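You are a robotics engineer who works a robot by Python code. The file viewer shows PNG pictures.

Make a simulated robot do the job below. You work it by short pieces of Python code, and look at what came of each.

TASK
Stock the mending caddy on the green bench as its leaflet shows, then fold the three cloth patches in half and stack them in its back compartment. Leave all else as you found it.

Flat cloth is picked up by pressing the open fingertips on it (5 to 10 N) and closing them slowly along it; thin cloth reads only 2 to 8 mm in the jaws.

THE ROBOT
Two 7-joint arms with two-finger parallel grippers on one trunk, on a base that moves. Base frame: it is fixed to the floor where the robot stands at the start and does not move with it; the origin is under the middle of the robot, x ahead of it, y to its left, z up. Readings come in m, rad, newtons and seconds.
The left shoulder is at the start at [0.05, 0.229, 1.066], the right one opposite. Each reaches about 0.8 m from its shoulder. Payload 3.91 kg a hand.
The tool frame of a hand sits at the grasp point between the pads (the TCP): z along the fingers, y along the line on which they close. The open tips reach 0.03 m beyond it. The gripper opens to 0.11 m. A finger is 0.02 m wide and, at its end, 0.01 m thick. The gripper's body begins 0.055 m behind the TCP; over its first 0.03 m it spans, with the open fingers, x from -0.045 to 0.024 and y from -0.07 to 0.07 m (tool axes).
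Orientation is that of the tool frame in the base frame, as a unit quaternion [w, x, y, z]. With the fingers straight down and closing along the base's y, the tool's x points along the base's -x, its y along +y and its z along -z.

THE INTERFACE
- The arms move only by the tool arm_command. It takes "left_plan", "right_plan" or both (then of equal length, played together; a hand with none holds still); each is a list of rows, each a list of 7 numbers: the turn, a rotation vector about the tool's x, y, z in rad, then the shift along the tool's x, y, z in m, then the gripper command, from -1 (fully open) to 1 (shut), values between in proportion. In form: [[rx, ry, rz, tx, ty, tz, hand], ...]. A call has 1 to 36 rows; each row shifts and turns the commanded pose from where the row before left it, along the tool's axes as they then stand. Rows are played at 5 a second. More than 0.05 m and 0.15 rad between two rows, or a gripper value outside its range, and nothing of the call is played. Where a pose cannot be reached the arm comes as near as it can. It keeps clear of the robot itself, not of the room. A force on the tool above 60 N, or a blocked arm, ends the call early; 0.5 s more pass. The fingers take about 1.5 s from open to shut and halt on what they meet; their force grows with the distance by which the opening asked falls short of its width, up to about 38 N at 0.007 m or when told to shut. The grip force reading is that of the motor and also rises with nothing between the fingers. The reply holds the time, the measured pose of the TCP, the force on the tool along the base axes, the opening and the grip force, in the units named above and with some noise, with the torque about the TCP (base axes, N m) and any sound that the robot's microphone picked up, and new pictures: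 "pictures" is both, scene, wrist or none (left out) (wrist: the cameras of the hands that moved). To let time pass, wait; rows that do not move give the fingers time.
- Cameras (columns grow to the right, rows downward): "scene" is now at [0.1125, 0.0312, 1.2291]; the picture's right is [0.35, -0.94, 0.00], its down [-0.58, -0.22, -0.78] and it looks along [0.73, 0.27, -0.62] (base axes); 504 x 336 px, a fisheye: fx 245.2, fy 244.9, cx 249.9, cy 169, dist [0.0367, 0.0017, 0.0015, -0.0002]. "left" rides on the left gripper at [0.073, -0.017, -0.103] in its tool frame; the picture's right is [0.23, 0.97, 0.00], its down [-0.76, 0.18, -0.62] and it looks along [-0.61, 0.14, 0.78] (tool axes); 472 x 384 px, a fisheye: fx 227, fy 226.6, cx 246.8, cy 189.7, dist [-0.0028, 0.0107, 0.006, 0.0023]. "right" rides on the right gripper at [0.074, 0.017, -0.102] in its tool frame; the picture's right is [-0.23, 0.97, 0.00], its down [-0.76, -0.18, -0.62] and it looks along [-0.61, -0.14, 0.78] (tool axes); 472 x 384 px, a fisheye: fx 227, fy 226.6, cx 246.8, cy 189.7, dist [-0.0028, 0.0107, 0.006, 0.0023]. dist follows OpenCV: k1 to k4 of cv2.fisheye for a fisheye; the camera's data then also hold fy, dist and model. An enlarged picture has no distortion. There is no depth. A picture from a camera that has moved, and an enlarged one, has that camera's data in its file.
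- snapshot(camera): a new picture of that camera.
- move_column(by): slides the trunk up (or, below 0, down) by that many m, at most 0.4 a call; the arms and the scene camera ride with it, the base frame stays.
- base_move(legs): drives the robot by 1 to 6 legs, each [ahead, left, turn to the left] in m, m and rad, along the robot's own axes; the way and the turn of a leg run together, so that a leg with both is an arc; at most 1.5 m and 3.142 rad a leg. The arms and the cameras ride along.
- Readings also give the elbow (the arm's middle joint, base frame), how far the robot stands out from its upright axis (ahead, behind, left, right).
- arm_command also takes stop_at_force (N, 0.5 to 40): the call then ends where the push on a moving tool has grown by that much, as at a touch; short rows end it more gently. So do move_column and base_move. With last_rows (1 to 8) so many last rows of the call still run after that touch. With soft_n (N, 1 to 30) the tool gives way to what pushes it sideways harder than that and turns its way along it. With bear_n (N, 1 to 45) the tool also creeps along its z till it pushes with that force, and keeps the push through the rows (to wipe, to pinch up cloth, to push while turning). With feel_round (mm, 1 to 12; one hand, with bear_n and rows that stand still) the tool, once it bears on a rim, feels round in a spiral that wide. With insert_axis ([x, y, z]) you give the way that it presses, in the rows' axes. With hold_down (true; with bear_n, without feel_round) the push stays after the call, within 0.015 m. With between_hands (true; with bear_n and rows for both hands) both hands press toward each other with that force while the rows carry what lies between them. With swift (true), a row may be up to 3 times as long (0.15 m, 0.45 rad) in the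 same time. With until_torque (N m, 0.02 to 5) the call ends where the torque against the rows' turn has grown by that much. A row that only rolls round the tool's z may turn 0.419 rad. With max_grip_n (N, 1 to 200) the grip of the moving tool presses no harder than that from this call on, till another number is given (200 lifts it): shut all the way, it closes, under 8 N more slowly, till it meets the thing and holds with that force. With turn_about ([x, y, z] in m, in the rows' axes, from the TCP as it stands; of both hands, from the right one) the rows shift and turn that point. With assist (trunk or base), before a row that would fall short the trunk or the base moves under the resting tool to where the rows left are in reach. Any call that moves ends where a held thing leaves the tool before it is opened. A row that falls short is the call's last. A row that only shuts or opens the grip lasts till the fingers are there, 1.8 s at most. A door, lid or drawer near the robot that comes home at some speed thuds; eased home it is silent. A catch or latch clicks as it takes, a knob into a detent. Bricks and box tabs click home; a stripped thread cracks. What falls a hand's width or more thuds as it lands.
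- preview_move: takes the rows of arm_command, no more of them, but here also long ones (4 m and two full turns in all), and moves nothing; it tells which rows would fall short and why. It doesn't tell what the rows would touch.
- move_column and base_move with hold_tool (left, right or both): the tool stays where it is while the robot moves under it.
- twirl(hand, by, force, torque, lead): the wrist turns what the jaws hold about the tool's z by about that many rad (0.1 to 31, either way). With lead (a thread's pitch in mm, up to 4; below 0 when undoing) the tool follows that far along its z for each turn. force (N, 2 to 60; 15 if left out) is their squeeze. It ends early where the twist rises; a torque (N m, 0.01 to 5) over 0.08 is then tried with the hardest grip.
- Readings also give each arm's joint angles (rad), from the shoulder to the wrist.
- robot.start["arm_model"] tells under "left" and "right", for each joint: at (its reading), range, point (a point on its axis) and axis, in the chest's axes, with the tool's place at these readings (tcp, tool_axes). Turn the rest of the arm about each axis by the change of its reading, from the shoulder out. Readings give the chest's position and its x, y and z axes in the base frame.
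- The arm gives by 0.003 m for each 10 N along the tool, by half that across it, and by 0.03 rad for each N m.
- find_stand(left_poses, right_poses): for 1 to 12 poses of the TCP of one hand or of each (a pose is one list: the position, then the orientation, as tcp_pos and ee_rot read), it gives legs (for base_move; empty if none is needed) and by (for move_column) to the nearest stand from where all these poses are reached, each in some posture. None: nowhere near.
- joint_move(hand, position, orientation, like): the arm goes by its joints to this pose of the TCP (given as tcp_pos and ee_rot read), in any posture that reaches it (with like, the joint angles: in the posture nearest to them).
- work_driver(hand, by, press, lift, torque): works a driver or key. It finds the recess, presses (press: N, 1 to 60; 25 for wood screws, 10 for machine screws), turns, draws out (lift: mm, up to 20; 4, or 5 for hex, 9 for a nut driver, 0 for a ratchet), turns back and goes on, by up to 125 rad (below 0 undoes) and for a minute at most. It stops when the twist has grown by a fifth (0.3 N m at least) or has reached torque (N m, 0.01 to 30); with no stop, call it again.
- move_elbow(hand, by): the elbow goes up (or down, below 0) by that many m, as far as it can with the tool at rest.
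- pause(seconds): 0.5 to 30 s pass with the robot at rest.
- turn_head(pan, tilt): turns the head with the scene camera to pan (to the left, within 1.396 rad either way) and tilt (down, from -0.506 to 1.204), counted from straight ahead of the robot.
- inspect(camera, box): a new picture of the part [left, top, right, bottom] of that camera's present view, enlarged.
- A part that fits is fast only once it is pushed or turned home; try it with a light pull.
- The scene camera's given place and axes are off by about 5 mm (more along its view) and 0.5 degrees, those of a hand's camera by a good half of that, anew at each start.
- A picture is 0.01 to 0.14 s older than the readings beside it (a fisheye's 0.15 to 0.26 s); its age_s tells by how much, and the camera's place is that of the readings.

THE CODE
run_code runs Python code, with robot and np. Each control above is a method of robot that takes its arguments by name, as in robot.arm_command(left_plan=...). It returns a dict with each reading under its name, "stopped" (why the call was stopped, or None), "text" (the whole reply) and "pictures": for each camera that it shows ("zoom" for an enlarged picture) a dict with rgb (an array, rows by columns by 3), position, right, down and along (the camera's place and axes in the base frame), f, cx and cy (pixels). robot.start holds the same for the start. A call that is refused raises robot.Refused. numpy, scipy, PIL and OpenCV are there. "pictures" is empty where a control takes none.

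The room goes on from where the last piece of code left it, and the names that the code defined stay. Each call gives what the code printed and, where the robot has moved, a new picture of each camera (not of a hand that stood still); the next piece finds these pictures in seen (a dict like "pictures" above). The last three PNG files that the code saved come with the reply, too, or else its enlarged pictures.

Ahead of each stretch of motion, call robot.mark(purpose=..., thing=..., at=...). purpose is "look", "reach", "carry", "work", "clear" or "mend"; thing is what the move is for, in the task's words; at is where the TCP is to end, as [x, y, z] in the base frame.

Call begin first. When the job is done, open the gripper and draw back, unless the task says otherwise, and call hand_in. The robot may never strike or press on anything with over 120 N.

Request:
begin()

```text
The code runs in /workdir/runs/start0.
time_s: 0.0
left_tcp_pos: [0.4443, 0.3351, 0.9507]
left_ee_rot: [0.003, -0.003, 1.0, 0.002]
left_wrist_force: [0.0, 0.0, 0.0]
left_torque: [0.0, 0.0, 0.0]
left_opening: 0.11
left_grasp_force: 0.0
left_joint angles: [-0.656, 2.225, 0.576, 1.784, 2.035, -1.297, 0.545]
left_elbow: [0.1839, 0.4679, 1.2119]
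right_tcp_pos: [0.4112, -0.0539, 0.9565]
right_ee_rot: [0.002, -0.002, 1.0, 0.002]
right_wrist_force: [0.0, 0.0, 0.0]
right_torque: [0.0, 0.0, 0.0]
right_opening: 0.11
right_grasp_force: 0.1
right_joint angles: [1.628, 0.429, -1.382, 1.808, -1.471, 1.761, -1.752]
right_elbow: [0.3389, -0.34, 1.0869]
trunk travel left (down, up): [-0.286, 0.217]
robot x, y, heading: [-0.0011, -0.0021, -0.001]
stands out: [0.49, 0.3, 0.54, 0.4]
chest position: [-0.0001, 0.0002, 1.0663]
chest axes: [[1.0, 0.0, 0.0], [0.0, 1.0, 0.0], [0.0, 0.0, 1.0]]
head pan, tilt: [0.358, 0.67]
at 0 s; pictures: scene, right, left
```

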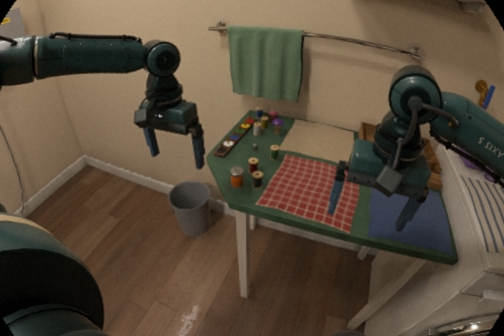

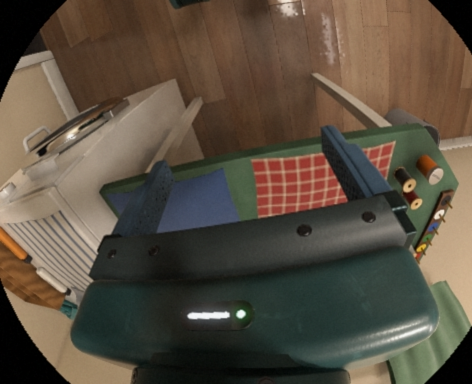

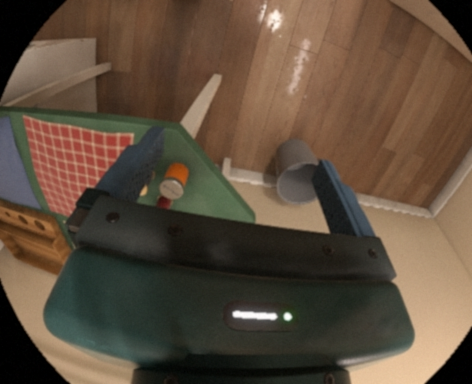

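```python
from PIL import Image
import cv2
print(robot.start.keys())
for k,v in robot.start['pictures'].items():
    print(k,{a:b for a,b in v.items() if a!='rgb'})
r=robot.inspect(camera='scene',box=[200,90,320,210])
Image.fromarray(r['pictures']['zoom']['rgb']).save('a.png')
print(r['text'])
print({a:b for a,b in r['pictures']['zoom'].items() if a!='rgb'}, r['pictures']['zoom']['rgb'].shape)
r=robot.inspect(camera='scene',box=[320,80,504,264])
Image.fromarray(r['pictures']['zoom']['rgb']).save('b.png')
print(robot.start['arm_model'])
```

```text
dict_keys(['stopped', 'text', 'time_s', 'left_tcp_pos', 'left_ee_rot', 'left_wrist_force', 'left_torque', 'left_opening', 'left_grasp_force', 'left_joint angles', 'left_elbow', 'right_tcp_pos', 'right_ee_rot', 'right_wrist_force', 'right_torque', 'right_opening', 'right_grasp_force', 'right_joint angles', 'right_elbow', 'trunk travel left (down, up)', 'robot x, y, heading', 'stands out', 'chest position', 'chest axes', 'head pan, tilt', 'pictures', 'arm_model'])
scene {'position': array([0.1125, 0.0312, 1.2291]), 'right': array([ 0.3507, -0.9365,  0.    ]), 'down': array([-0.5815, -0.2178, -0.7838]), 'along': array([ 0.734 ,  0.2749, -0.621 ]), 'f': 245.2, 'cx': 249.9, 'cy': 169.0, 'fy': 244.9, 'dist': array([ 0.0367,  0.0017,  0.0015, -0.0002]), 'model': 'fisheye', 'age_s': 0.209}
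right {'position': array([ 0.3371, -0.0371,  1.0593]), 'right': array([0.222 , 0.975 , 0.0043]), 'down': array([ 0.7605, -0.1759,  0.6252]), 'along': array([ 0.6103, -0.1356, -0.7805]), 'f': 227.0, 'cx': 246.8, 'cy': 189.7, 'fy': 226.6, 'dist': array([-0.0028,  0.0107,  0.006 ,  0.0023]), 'model': 'fisheye', 'age_s': 0.248}
left {'position': array([0.3708, 0.3168, 1.0524]), 'right': array([-0.2347,  0.972 ,  0.0018]), 'down': array([0.7571, 0.1817, 0.6275]), 'along': array([ 0.6096,  0.1487, -0.7786]), 'f': 227.0, 'cx': 246.8, 'cy': 189.7, 'fy': 226.6, 'dist': array([-0.0028,  0.0107,  0.006 ,  0.0023]), 'model': 'fisheye', 'age_s': 0.182}
3.99 times; it has an f, cx and cy of its own
{'position': array([0.1125, 0.0312, 1.2291]), 'right': array([ 0.3507, -0.9365,  0.    ]), 'down': array([-0.5815, -0.2178, -0.7838]), 'along': array([ 0.734 ,  0.2749, -0.621 ]), 'f': 977.3, 'cx': 207.9, 'cy': 334.1, 'age_s': 0.209} (504, 504, 3)
{'left': {'at': [-0.65677, 2.22617, 0.57683, 1.78425, 2.03453, -1.29748, 0.54507], 'range': [[-1.15192, 2.96706], [-0.40143, 2.56563], [-2.56563, 2.56563], [0.03491, 2.51327], [-2.86234, 2.86234], [-2.00713, 2.00713], [-3.00197, 3.00197]], 'point': [[0.05, 0.1646, 0.0], [0.05, 0.229, 0.0], [0.0846, 0.3027, 0.0449], [0.1839, 0.4681, 0.1462], [0.2746, 0.4349, 0.1292], [0.4435, 0.3344, 0.0746], [0.4438, 0.3346, 0.0196]], 'axis': [[0.0, -1.0, 0.0], [0.7919, 0.0, -0.6106], [-0.3721, -0.7928, -0.4826], [0.0261, 0.5108, -0.8593], [-0.8279, 0.4928, 0.2678], [-0.5127, -0.8585, -0.0055], [-0.0047, -0.0036, 1.0]], 'slides': [False, False, False, False, False, False, False], 'tcp': [0.4444, 0.3351, -0.1154], 'tool_axes': [[-1.0, -0.0066, -0.0047], [-0.0066, 1.0, 0.0035], [0.0047, 0.0036, -1.0]]}, 'right': {'at': [1.62804, 0.43005, -1.38178, 1.80834, -1.47096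, 1.76034, -1.75318], 'range': [[-1.15192, 2.96706], [-0.40143, 2.56563], [-2.56563, 2.56563], [0.03491, 2.51327], [-2.86234, 2.86234], [-2.00713, 2.00713], [-3.00197, 3.00197]], 'point': [[0.05, -0.1646, 0.0], [0.05, -0.229, 0.0], [0.1344, -0.2678, 0.0048], [0.3393, -0.3404, 0.0203], [0.3754, -0.2516, 0.0408], [0.4108, -0.0546, 0.0802], [0.411, -0.0543, 0.0252]], 'axis': [[0.0, -1.0, 0.0], [0.0571, 0.0, -0.9984], [0.9074, -0.417, 0.0519], [-0.1343, -0.1707, 0.9761], [0.1734, 0.9658, 0.1928], [-0.9842, 0.1772, -0.0023], [0.003, 0.0041, -1.0]], 'slides': [False, False, False, False, False, False, False], 'tcp': [0.4114, -0.0538, -0.1098], 'tool_axes': [[-1.0, -0.0042, -0.0031], [-0.0042, 1.0, 0.004], [0.003, 0.0041, -1.0]]}}
at 0 s; pictures: a.png, b.png
```

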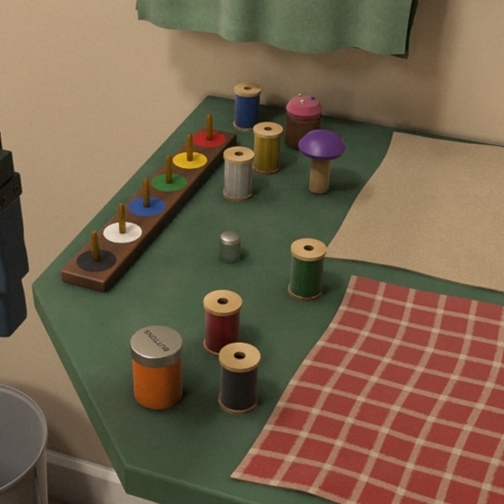

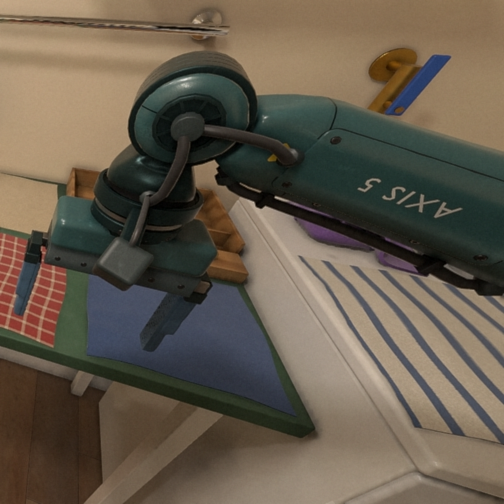

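```python
r=robot.inspect(camera='left',box=[0,150,150,300])
Image.fromarray(r['pictures']['zoom']['rgb']).save('a.png')
r=robot.inspect(camera='scene',box=[330,100,460,230])
Image.fromarray(r['pictures']['zoom']['rgb']).save('b.png')
r=robot.inspect(camera='right',box=[340,120,472,270])
Image.fromarray(r['pictures']['zoom']['rgb']).save('c.png')
```

```text
at 0 s; pictures: a.png, b.png, c.png
```

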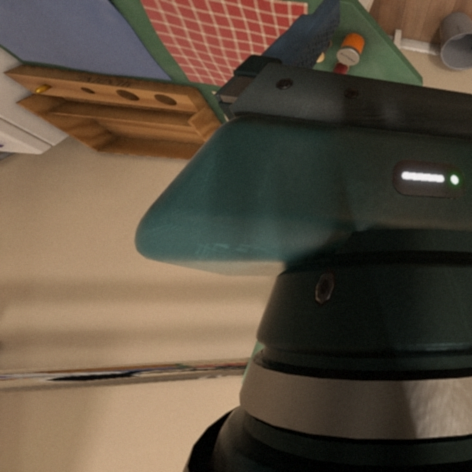

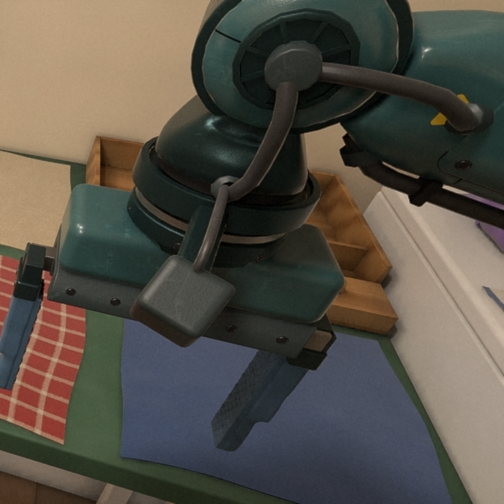

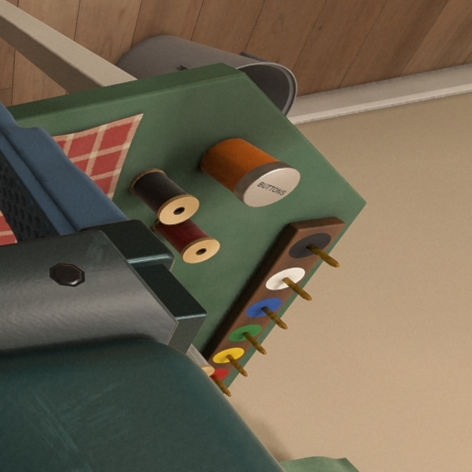

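```python
r=robot.inspect(camera='scene',box=[0,0,70,70])
Image.fromarray(r['pictures']['zoom']['rgb']).save('a.png')
r=robot.inspect(camera='left',box=[0,190,80,280])
Image.fromarray(r['pictures']['zoom']['rgb']).save('b.png')
r=robot.inspect(camera='scene',box=[384,0,504,120])
Image.fromarray(r['pictures']['zoom']['rgb']).save('c.png')
```

```text
at 0 s; pictures: a.png, b.png, c.png
```

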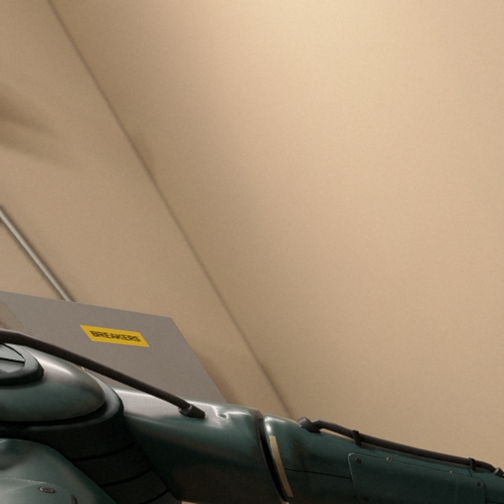

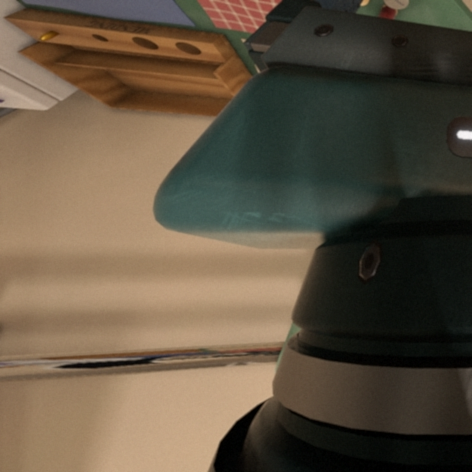

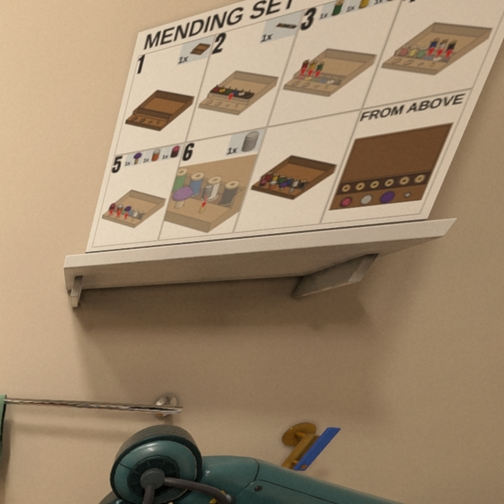

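```python
z=r['pictures']['zoom']
def ray(c,u,v):
    if c.get('model')=='fisheye':
        x=(u-c['cx'])/c['f']; y=(v-c['cy'])/c['fy']
        td=np.hypot(x,y); t=td; k=c['dist']
        for _ in range(20):
            t2=t*t
            t-= (t*(1+k[0]*t2+k[1]*t2**2+k[2]*t2**3+k[3]*t2**4)-td)/(1+3*k[0]*t2+5*k[1]*t2**2+7*k[2]*t2**3+9*k[3]*t2**4)
        s=np.sin(t)/max(td,1e-9)
        d=x*s*np.array(c['right'])+y*s*np.array(c['down'])+np.cos(t)*np.array(c['along'])
    else:
        d=(u-c['cx'])/c['f']*np.array(c['right'])+(v-c['cy'])/c['f']*np.array(c['down'])+np.array(c['along'])
    return d/np.linalg.norm(d)
def proj(c,p):
    d=np.array(p)-np.array(c['position'])
    x,y,z=d@c['right'],d@c['down'],d@c['along']
    if c.get('model')=='fisheye':
        rr=np.hypot(x,y); t=np.arctan2(rr,z); k=c['dist']; t2=t*t
        td=t*(1+k[0]*t2+k[1]*t2**2+k[2]*t2**3+k[3]*t2**4)
        return np.array([c['cx']+c['f']*td*x/rr,c['cy']+c['fy']*td*y/rr])
    return np.array([c['cx']+c['f']*x/z,c['cy']+c['f']*y/z])
def onz(c,u,v,z):
    d=ray(c,u,v); p=np.array(c['position']); return p+d*(z-p[2])/d[2]
def tri(obs):
    A=np.zeros((3,3)); b=np.zeros(3)
    for c,u,v in obs:
        d=ray(c,u,v); M=np.eye(3)-np.outer(d,d); A+=M; b+=M@np.array(c['position'])
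    p=np.linalg.solve(A,b)
    return p,[np.round(proj(c,p)-[u,v],1) for c,u,v in obs]
d=ray(z,290,120); print(d, np.arctan2(d[1],d[0]), np.arcsin(-d[2]))
S0=robot.start['pictures']
print(tri([(S0['scene'],236.5,171),(S0['right'],435.5,175),(S0['left'],171,189)]))
robot.mark(purpose='look',thing='leaflet',at=robot.start['right_tcp_pos'])
r=robot.turn_head(pan=float(np.arctan2(d[1],d[0])),tilt=float(np.arcsin(-d[2]))+0.15)
print(r['text'])
```

```text
[ 0.9207531  -0.25444361  0.29575695] -0.26961429539901793 -0.30024782380551607
(array([0.58801756, 0.25439045, 0.80351291]), [array([-1.9,  1.1]), array([-0.6,  3.4]), array([-1.4, -1.4])])
time_s: 1.6
left_tcp_pos: [0.4443, 0.3351, 0.9507]
left_ee_rot: [0.003, -0.003, 1.0, 0.002]
left_wrist_force: [0.1, -0.2, 0.0]
left_torque: [0.02, 0.01, 0.0]
left_opening: 0.11
left_grasp_force: 0.0
left_joint angles: [-0.656, 2.227, 0.576, 1.784, 2.035, -1.297, 0.545]
left_elbow: [0.1839, 0.4679, 1.2119]
right_tcp_pos: [0.4112, -0.0539, 0.9565]
right_ee_rot: [0.002, -0.002, 1.0, 0.002]
right_wrist_force: [0.0, 0.0, 0.0]
right_torque: [0.0, 0.01, -0.01]
right_opening: 0.11
right_grasp_force: 0.0
right_joint angles: [1.628, 0.429, -1.382, 1.808, -1.471, 1.761, -1.752]
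right_elbow: [0.3389, -0.34, 1.0869]
trunk travel left (down, up): [-0.286, 0.217]
robot x, y, heading: [-0.0011, -0.0021, -0.001]
stands out: [0.49, 0.3, 0.54, 0.4]
chest position: [-0.0001, 0.0002, 1.0663]
chest axes: [[1.0, 0.0, 0.0], [0.0, 1.0, 0.0], [0.0, 0.0, 1.0]]
head pan, tilt: [-0.271, -0.15]
at 2 s; pictures: scene
```

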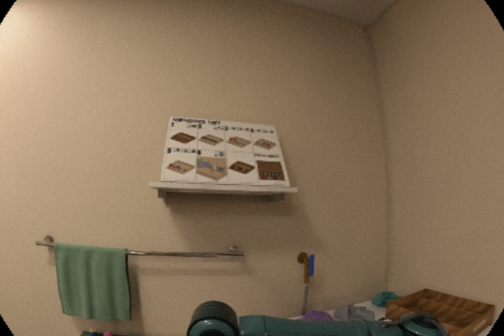

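```python
def zoom(cam,box,name=None,scale=2):
    r=robot.inspect(camera=cam,box=[int(b) for b in box]); z=r['pictures']['zoom']
    if name:
        im=Image.fromarray(z['rgb'])
        if scale!=1: im=im.resize((int(im.width*scale),int(im.height*scale)),Image.BICUBIC)
        im.save(name)
    return z
z=zoom('scene',[155,110,230,185],'a.png')
z=zoom('scene',[218,115,293,190],'b.png')
z=zoom('scene',[155,90,295,200],'c.png')
```

```text
at 2 s; pictures: a.png, b.png, c.png
```

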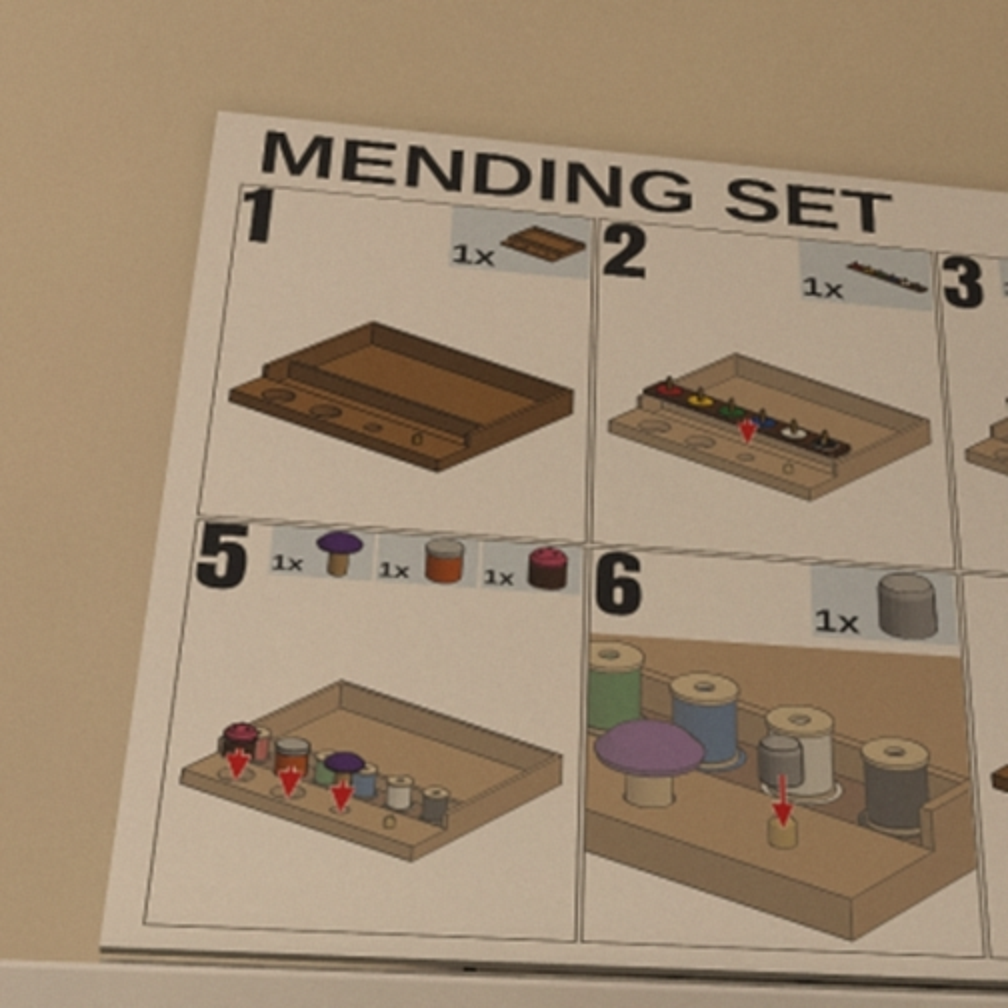

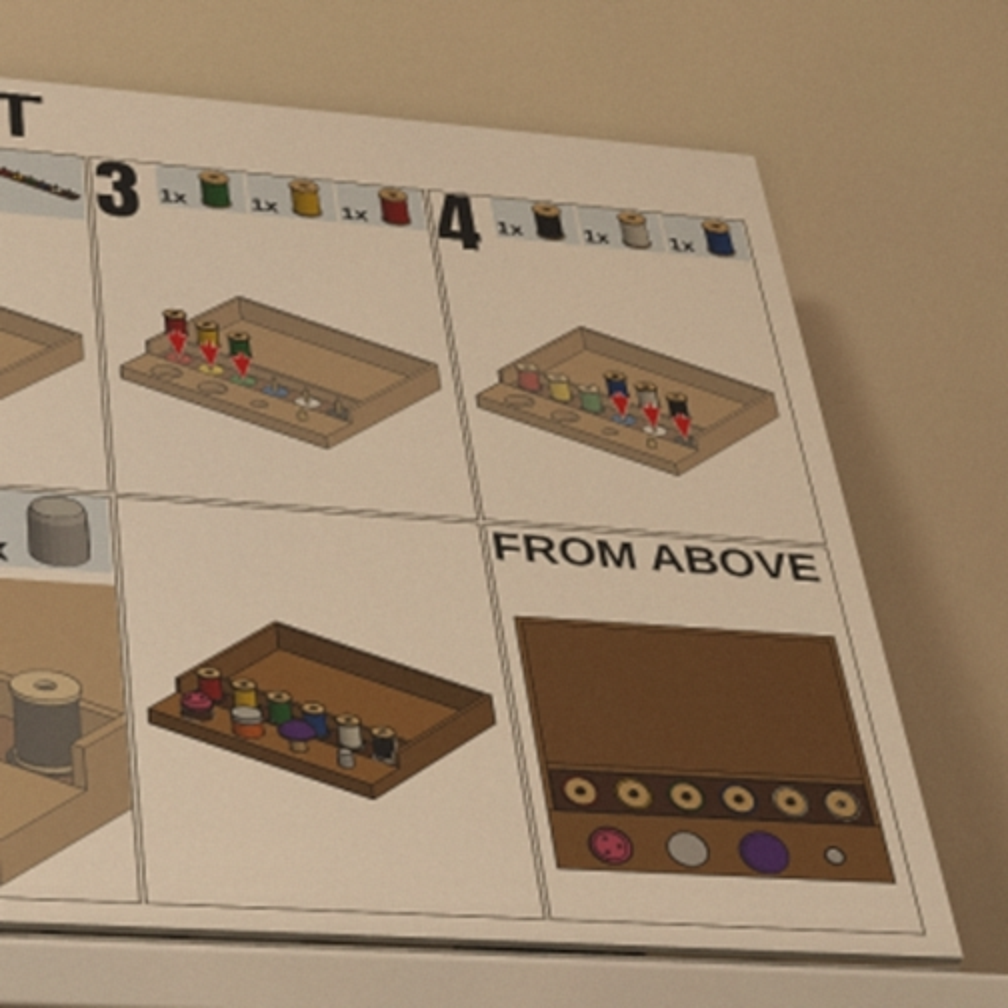

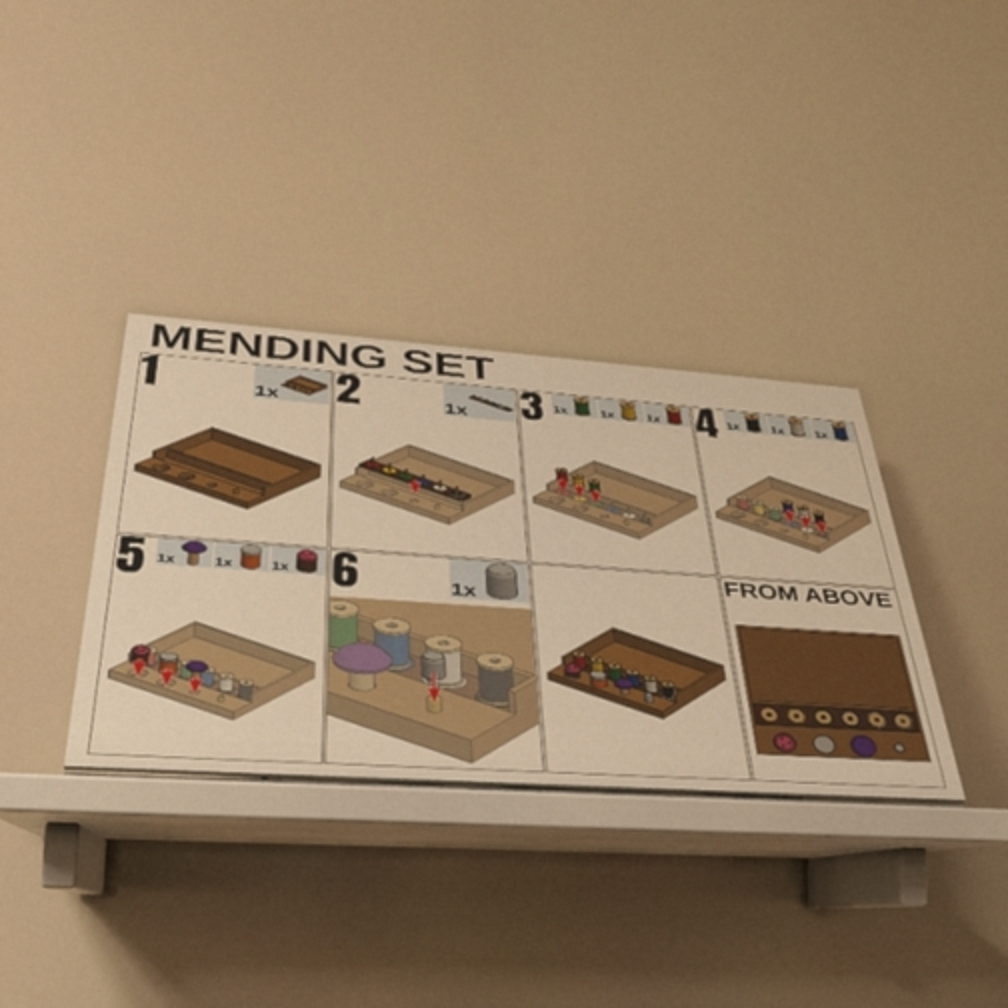

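```python
z=zoom('scene',[165,120,228,160],'a.png',2.5)
z=zoom('scene',[228,148,290,188],'b.png',2.5)
z=zoom('scene',[165,148,228,188],'c.png',2.5)
```

```text
at 2 s; pictures: a.png, b.png, c.png
```

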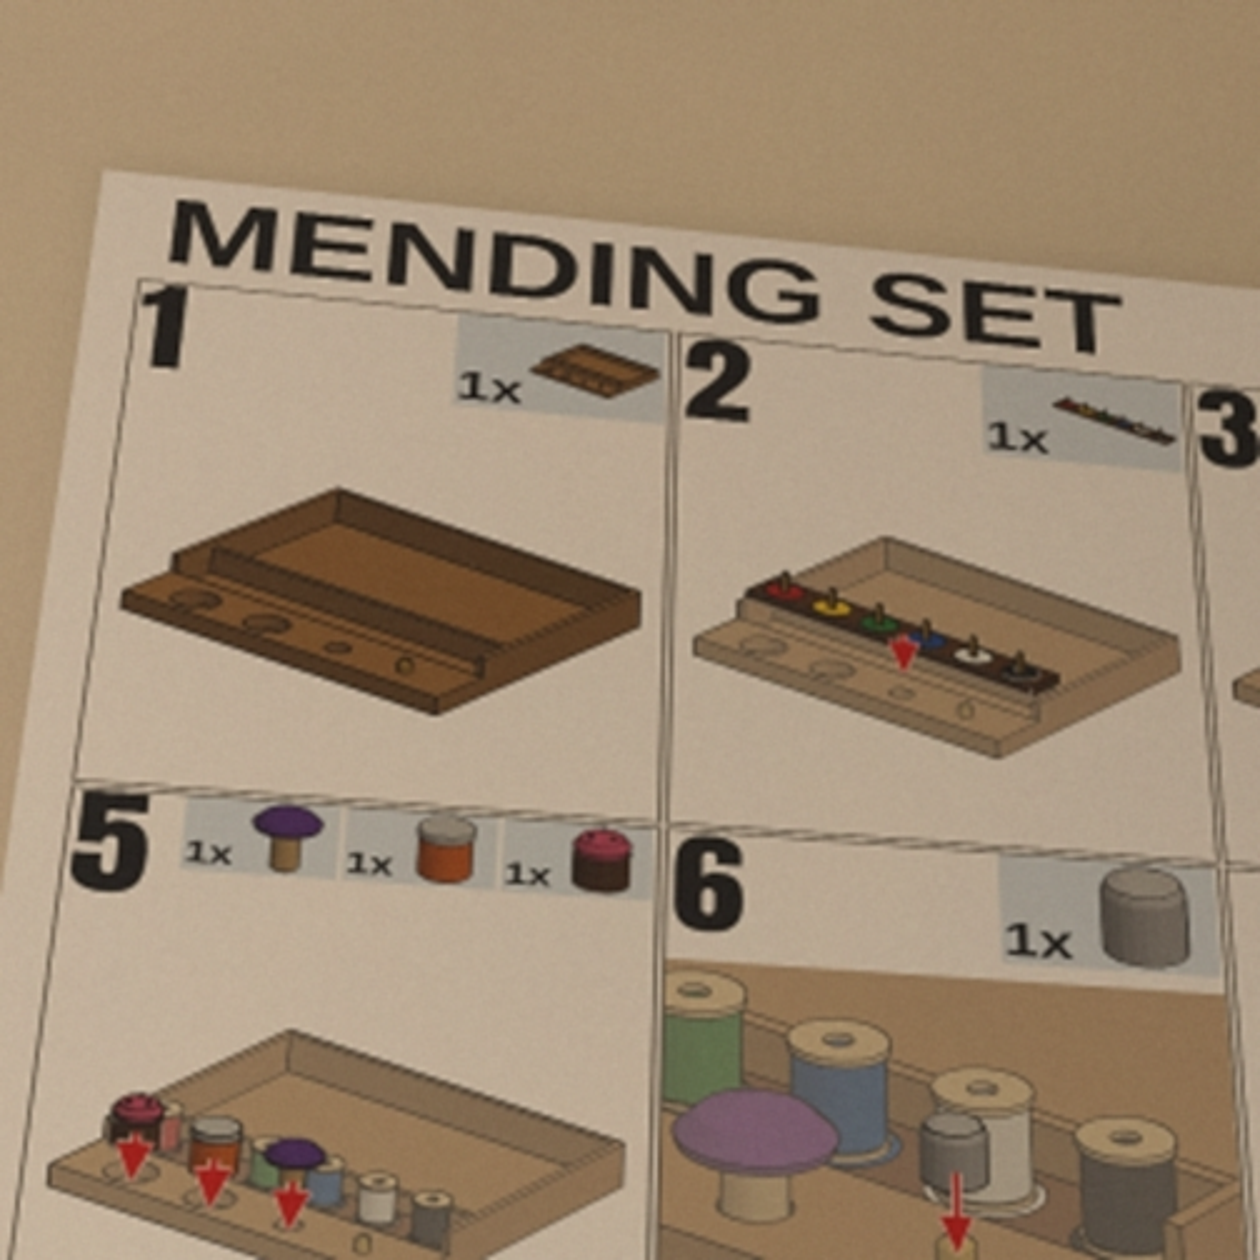

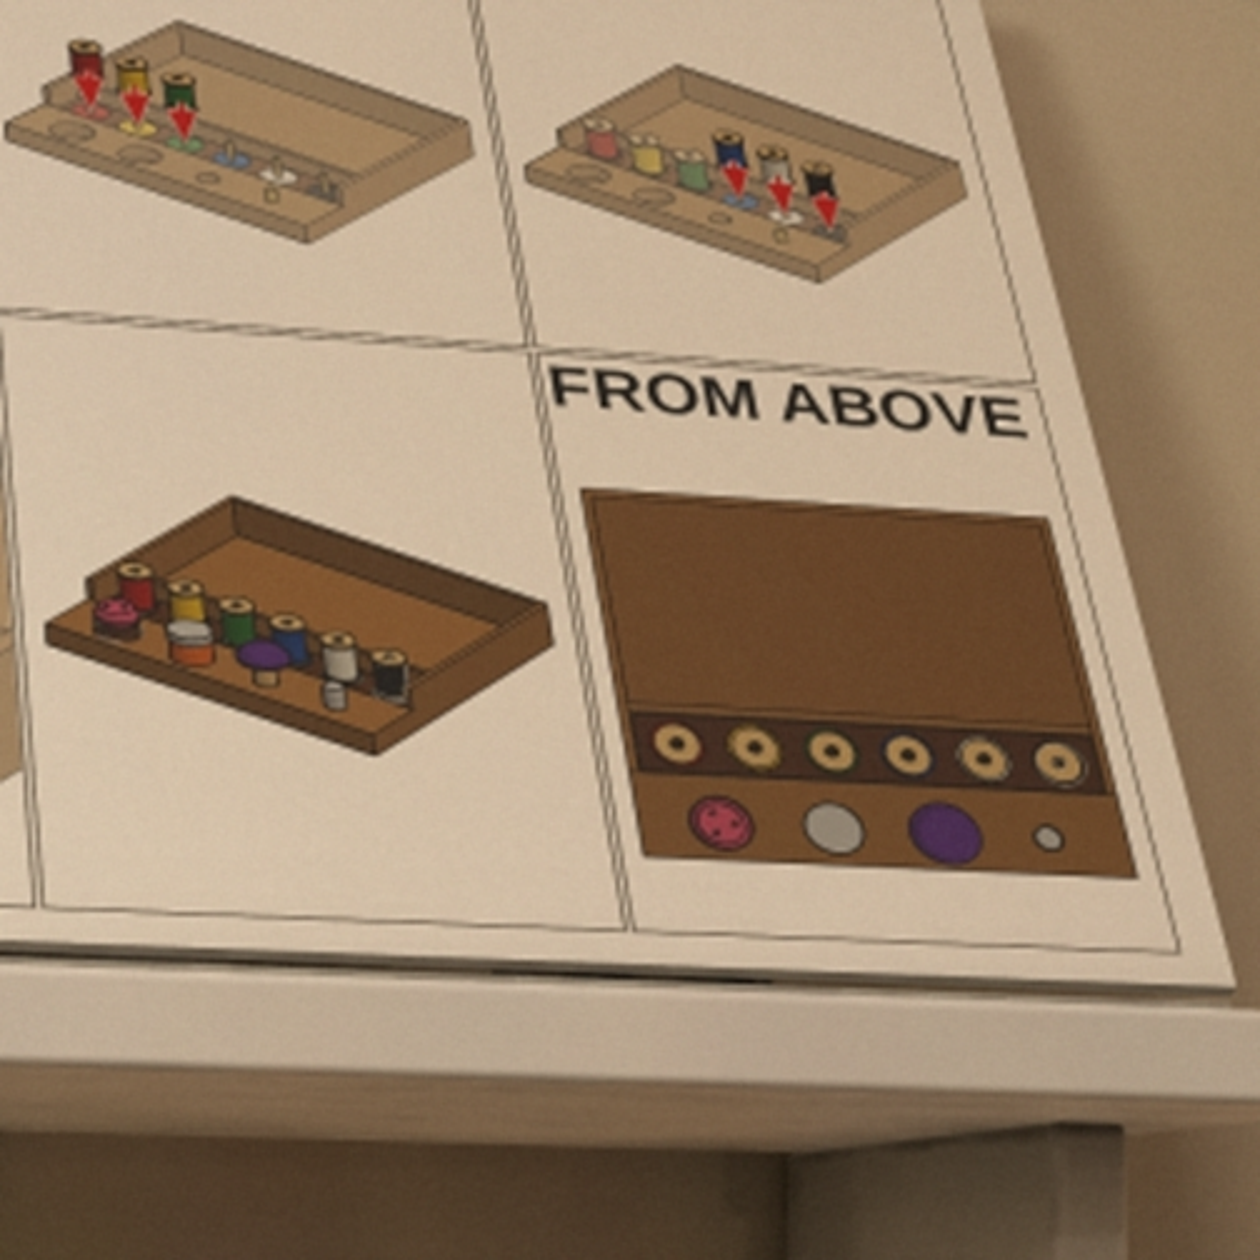

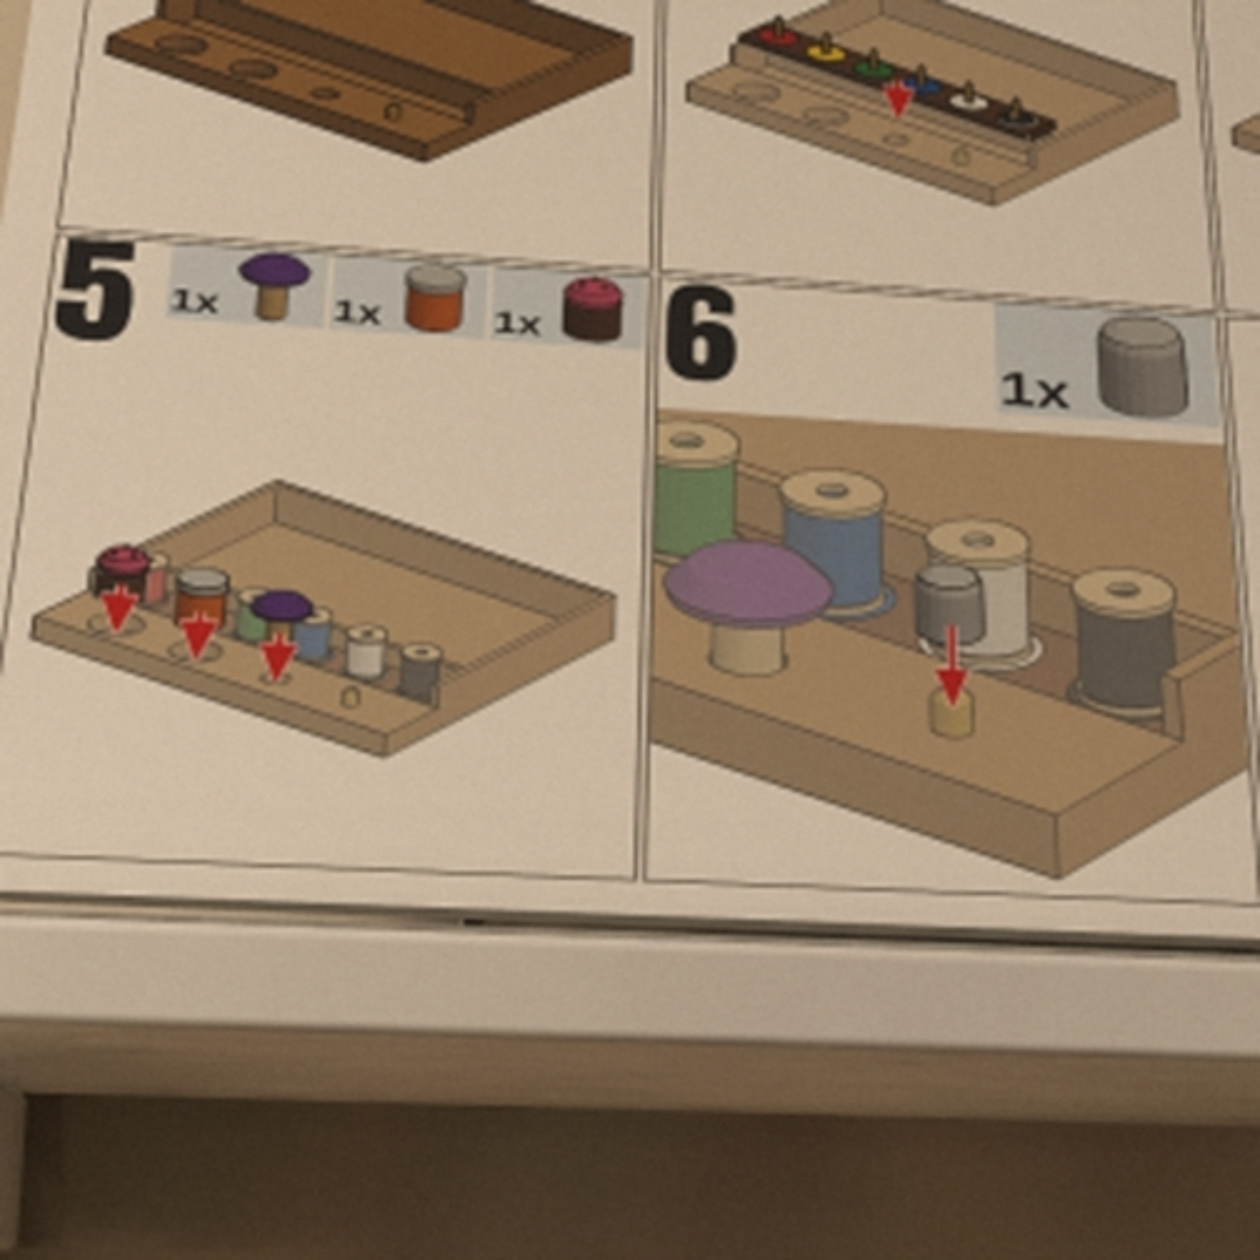

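```python
def up(c,name,s=3):
    im=Image.fromarray(c['rgb']); im.resize((im.width*s,im.height*s),Image.BICUBIC).save(name)
up(S0['scene'],'a.png');up(S0['right'],'b.png');up(S0['left'],'c.png')
```

```text
at 2 s; pictures: a.png, b.png, c.png
```

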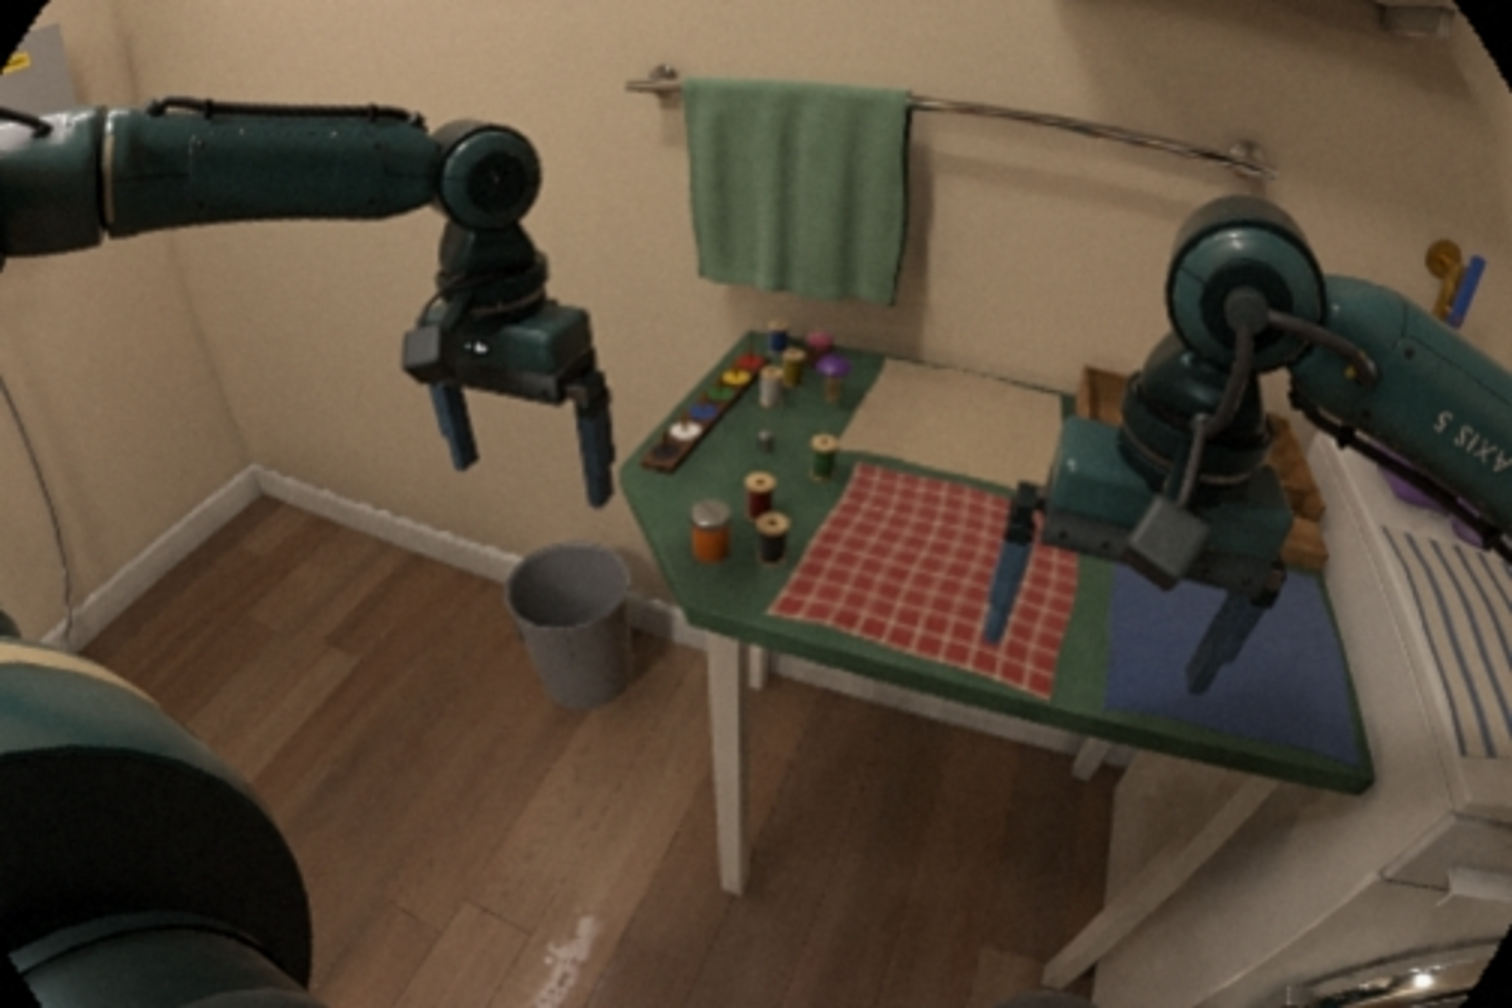

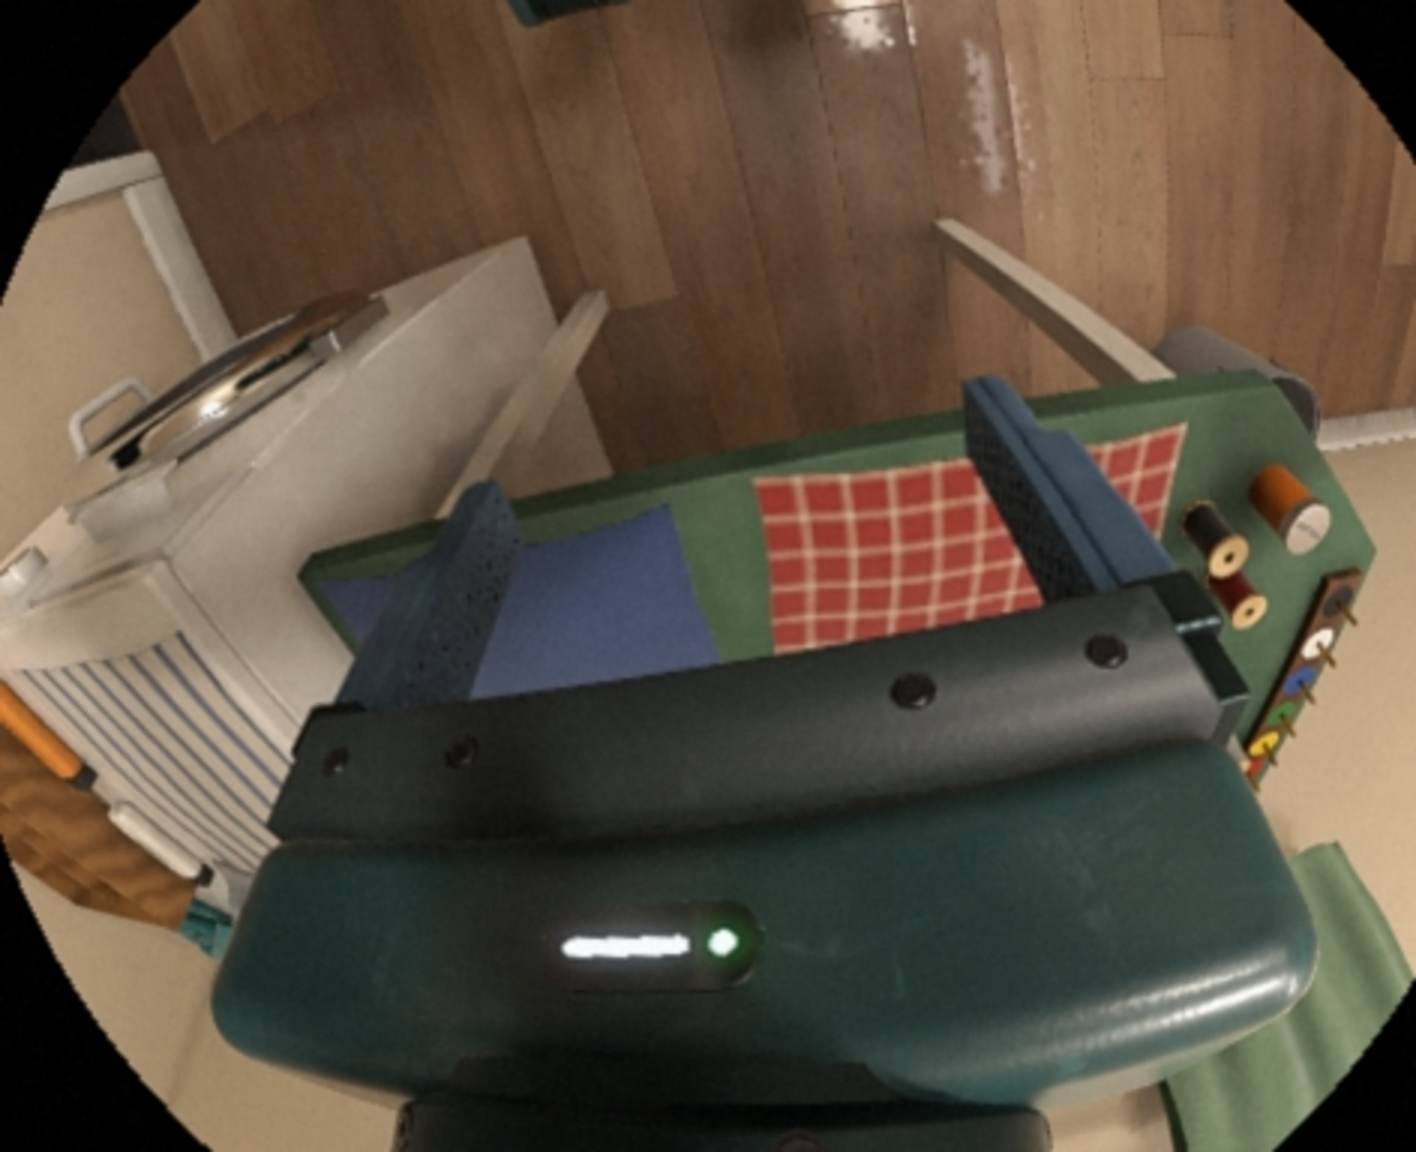

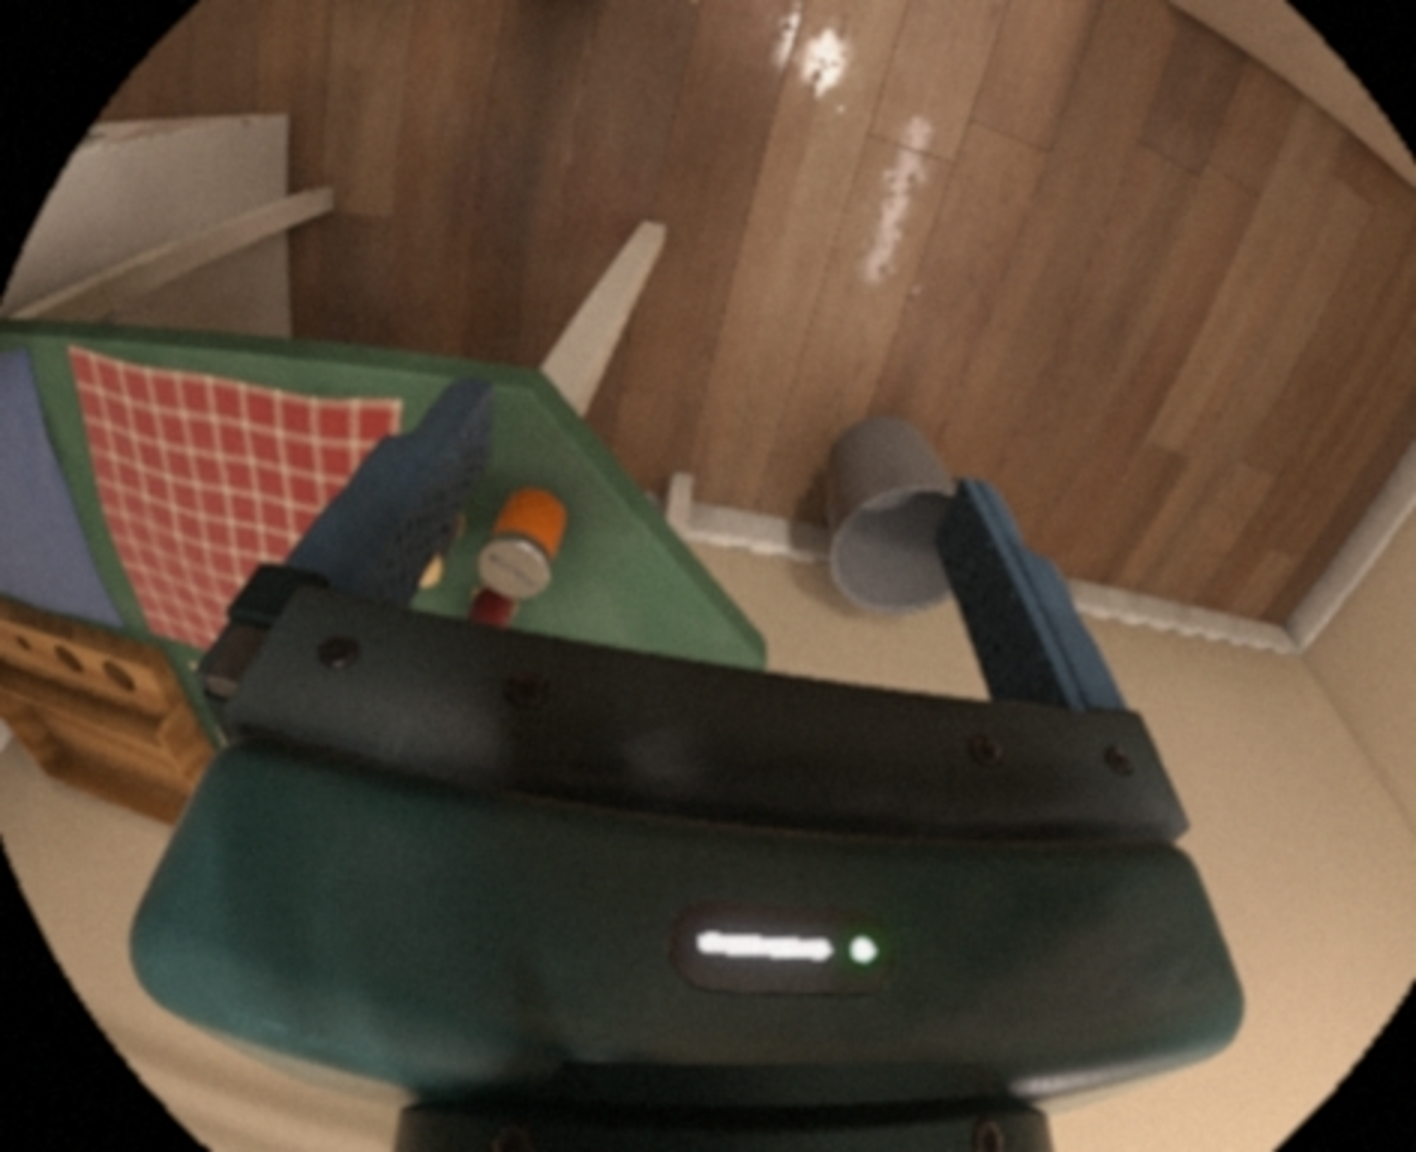

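```python
np.set_printoptions(precision=4,suppress=True,linewidth=160)
def P(c,u,v,s=3): return (c,(u+.5)/s-.5,(v+.5)/s-.5)
sc,rc,lc=S0['scene'],S0['right'],S0['left']
print(tri([P(sc,767,614),P(rc,1187,423),P(lc,403,400)]))
print(tri([P(sc,1050,700),P(rc,754,478),P(lc,69,346)]))
print(tri([P(sc,1104,708),P(rc,668,504),P(lc,26,349)]))
print('tin',tri([P(sc,710,513),P(rc,1307,528),P(lc,514,567)]))
print('black',tri([P(sc,772,523),P(rc,1229,557)]))
print('red',tri([P(sc,759,482),P(rc,1248,611)]))
ZT=0.755
for n,(u,v) in dict(tFL=(690,610),tL=(620,475),tBL=(750,331),tFR=(1373,770),railN=(657,465),railF=(755,355),beigeFL=(837,447),beigeBL=(886,358),beigeBR=(1062,394),redBL=(858,463),blueFR=(1358,763),blueBR=(1317,577),cadFR=(1323,572),thim=(765,448),blue=(777,347),push=(820,357),mush=(832,402),green=(822,473)).items():
    print(n,onz(*P(sc,u,v),ZT))
print('wall bar', tri([P(sc,897,302),P(rc,1340,842)]))
for n,(u,v) in dict(h1=(119,677),h2=(68,657),h3=(24,641)).items(): print(n,onz(*P(lc,u,v),ZT+0.025))
print('washer',tri([P(sc,1456,812),P(rc,162,560)]))
```

```text
(array([0.5322, 0.1781, 0.7563]), [array([-1.8,  0.5]), array([-1. ,  2.9]), array([-1. , -1.5])])
(array([ 0.5233, -0.0751,  0.7521]), [array([-1.8, -0.5]), array([-2.3,  3.2]), array([ 0.3, -2.5])])
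(array([ 0.5287, -0.1239,  0.7517]), [array([-1.5, -0.5]), array([-2.1,  2.9]), array([ 0.5, -2.4])])
tin (array([0.5886, 0.2545, 0.8036]), [array([-1.7,  1.2]), array([-0.5,  3. ]), array([-1.3, -0.7])])
black (array([0.5869, 0.1889, 0.8121]), [array([-0.1,  1.3]), array([0.7, 1.8])])
red (array([0.6405, 0.2211, 0.8106]), [array([-0.2,  1.6]), array([0.7, 2.2])])
tFL [0.517  0.2403 0.755 ]
tL [0.6773 0.3979 0.755 ]
tBL [1.0812 0.3951 0.755 ]
tFR [ 0.5186 -0.3949  0.755 ]
railN [0.709  0.3675 0.755 ]
railF [1.006  0.3593 0.755 ]
beigeFL [0.8157 0.187  0.755 ]
beigeBL [1.0678 0.1807 0.755 ]
beigeBR [ 1.0655 -0.0759  0.755 ]
redBL [0.7926 0.156  0.755 ]
blueFR [ 0.5233 -0.3789  0.755 ]
blueBR [ 0.7775 -0.39    0.755 ]
cadFR [ 0.7897 -0.4014  0.755 ]
thim [0.7838 0.2649 0.755 ]
blue [1.0423 0.3383 0.755 ]
push [1.0338 0.2704 0.755 ]
mush [0.915  0.2203 0.755 ]
green [0.7591 0.189  0.755 ]
wall bar (array([0.5349, 0.0999, 1.0283]), [array([-4.6, 14.3]), array([ 3. , 31.2])])
h1 [ 0.8293 -0.135   0.78  ]
h2 [ 0.8261 -0.2035  0.78  ]
h3 [ 0.8264 -0.2711  0.78  ]
washer (array([ 0.4479, -0.432 ,  0.8044]), [array([-0.2,  0.2]), array([-0.1,  0.4])])
at 2 s; pictures: none, as the robot has not moved
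```

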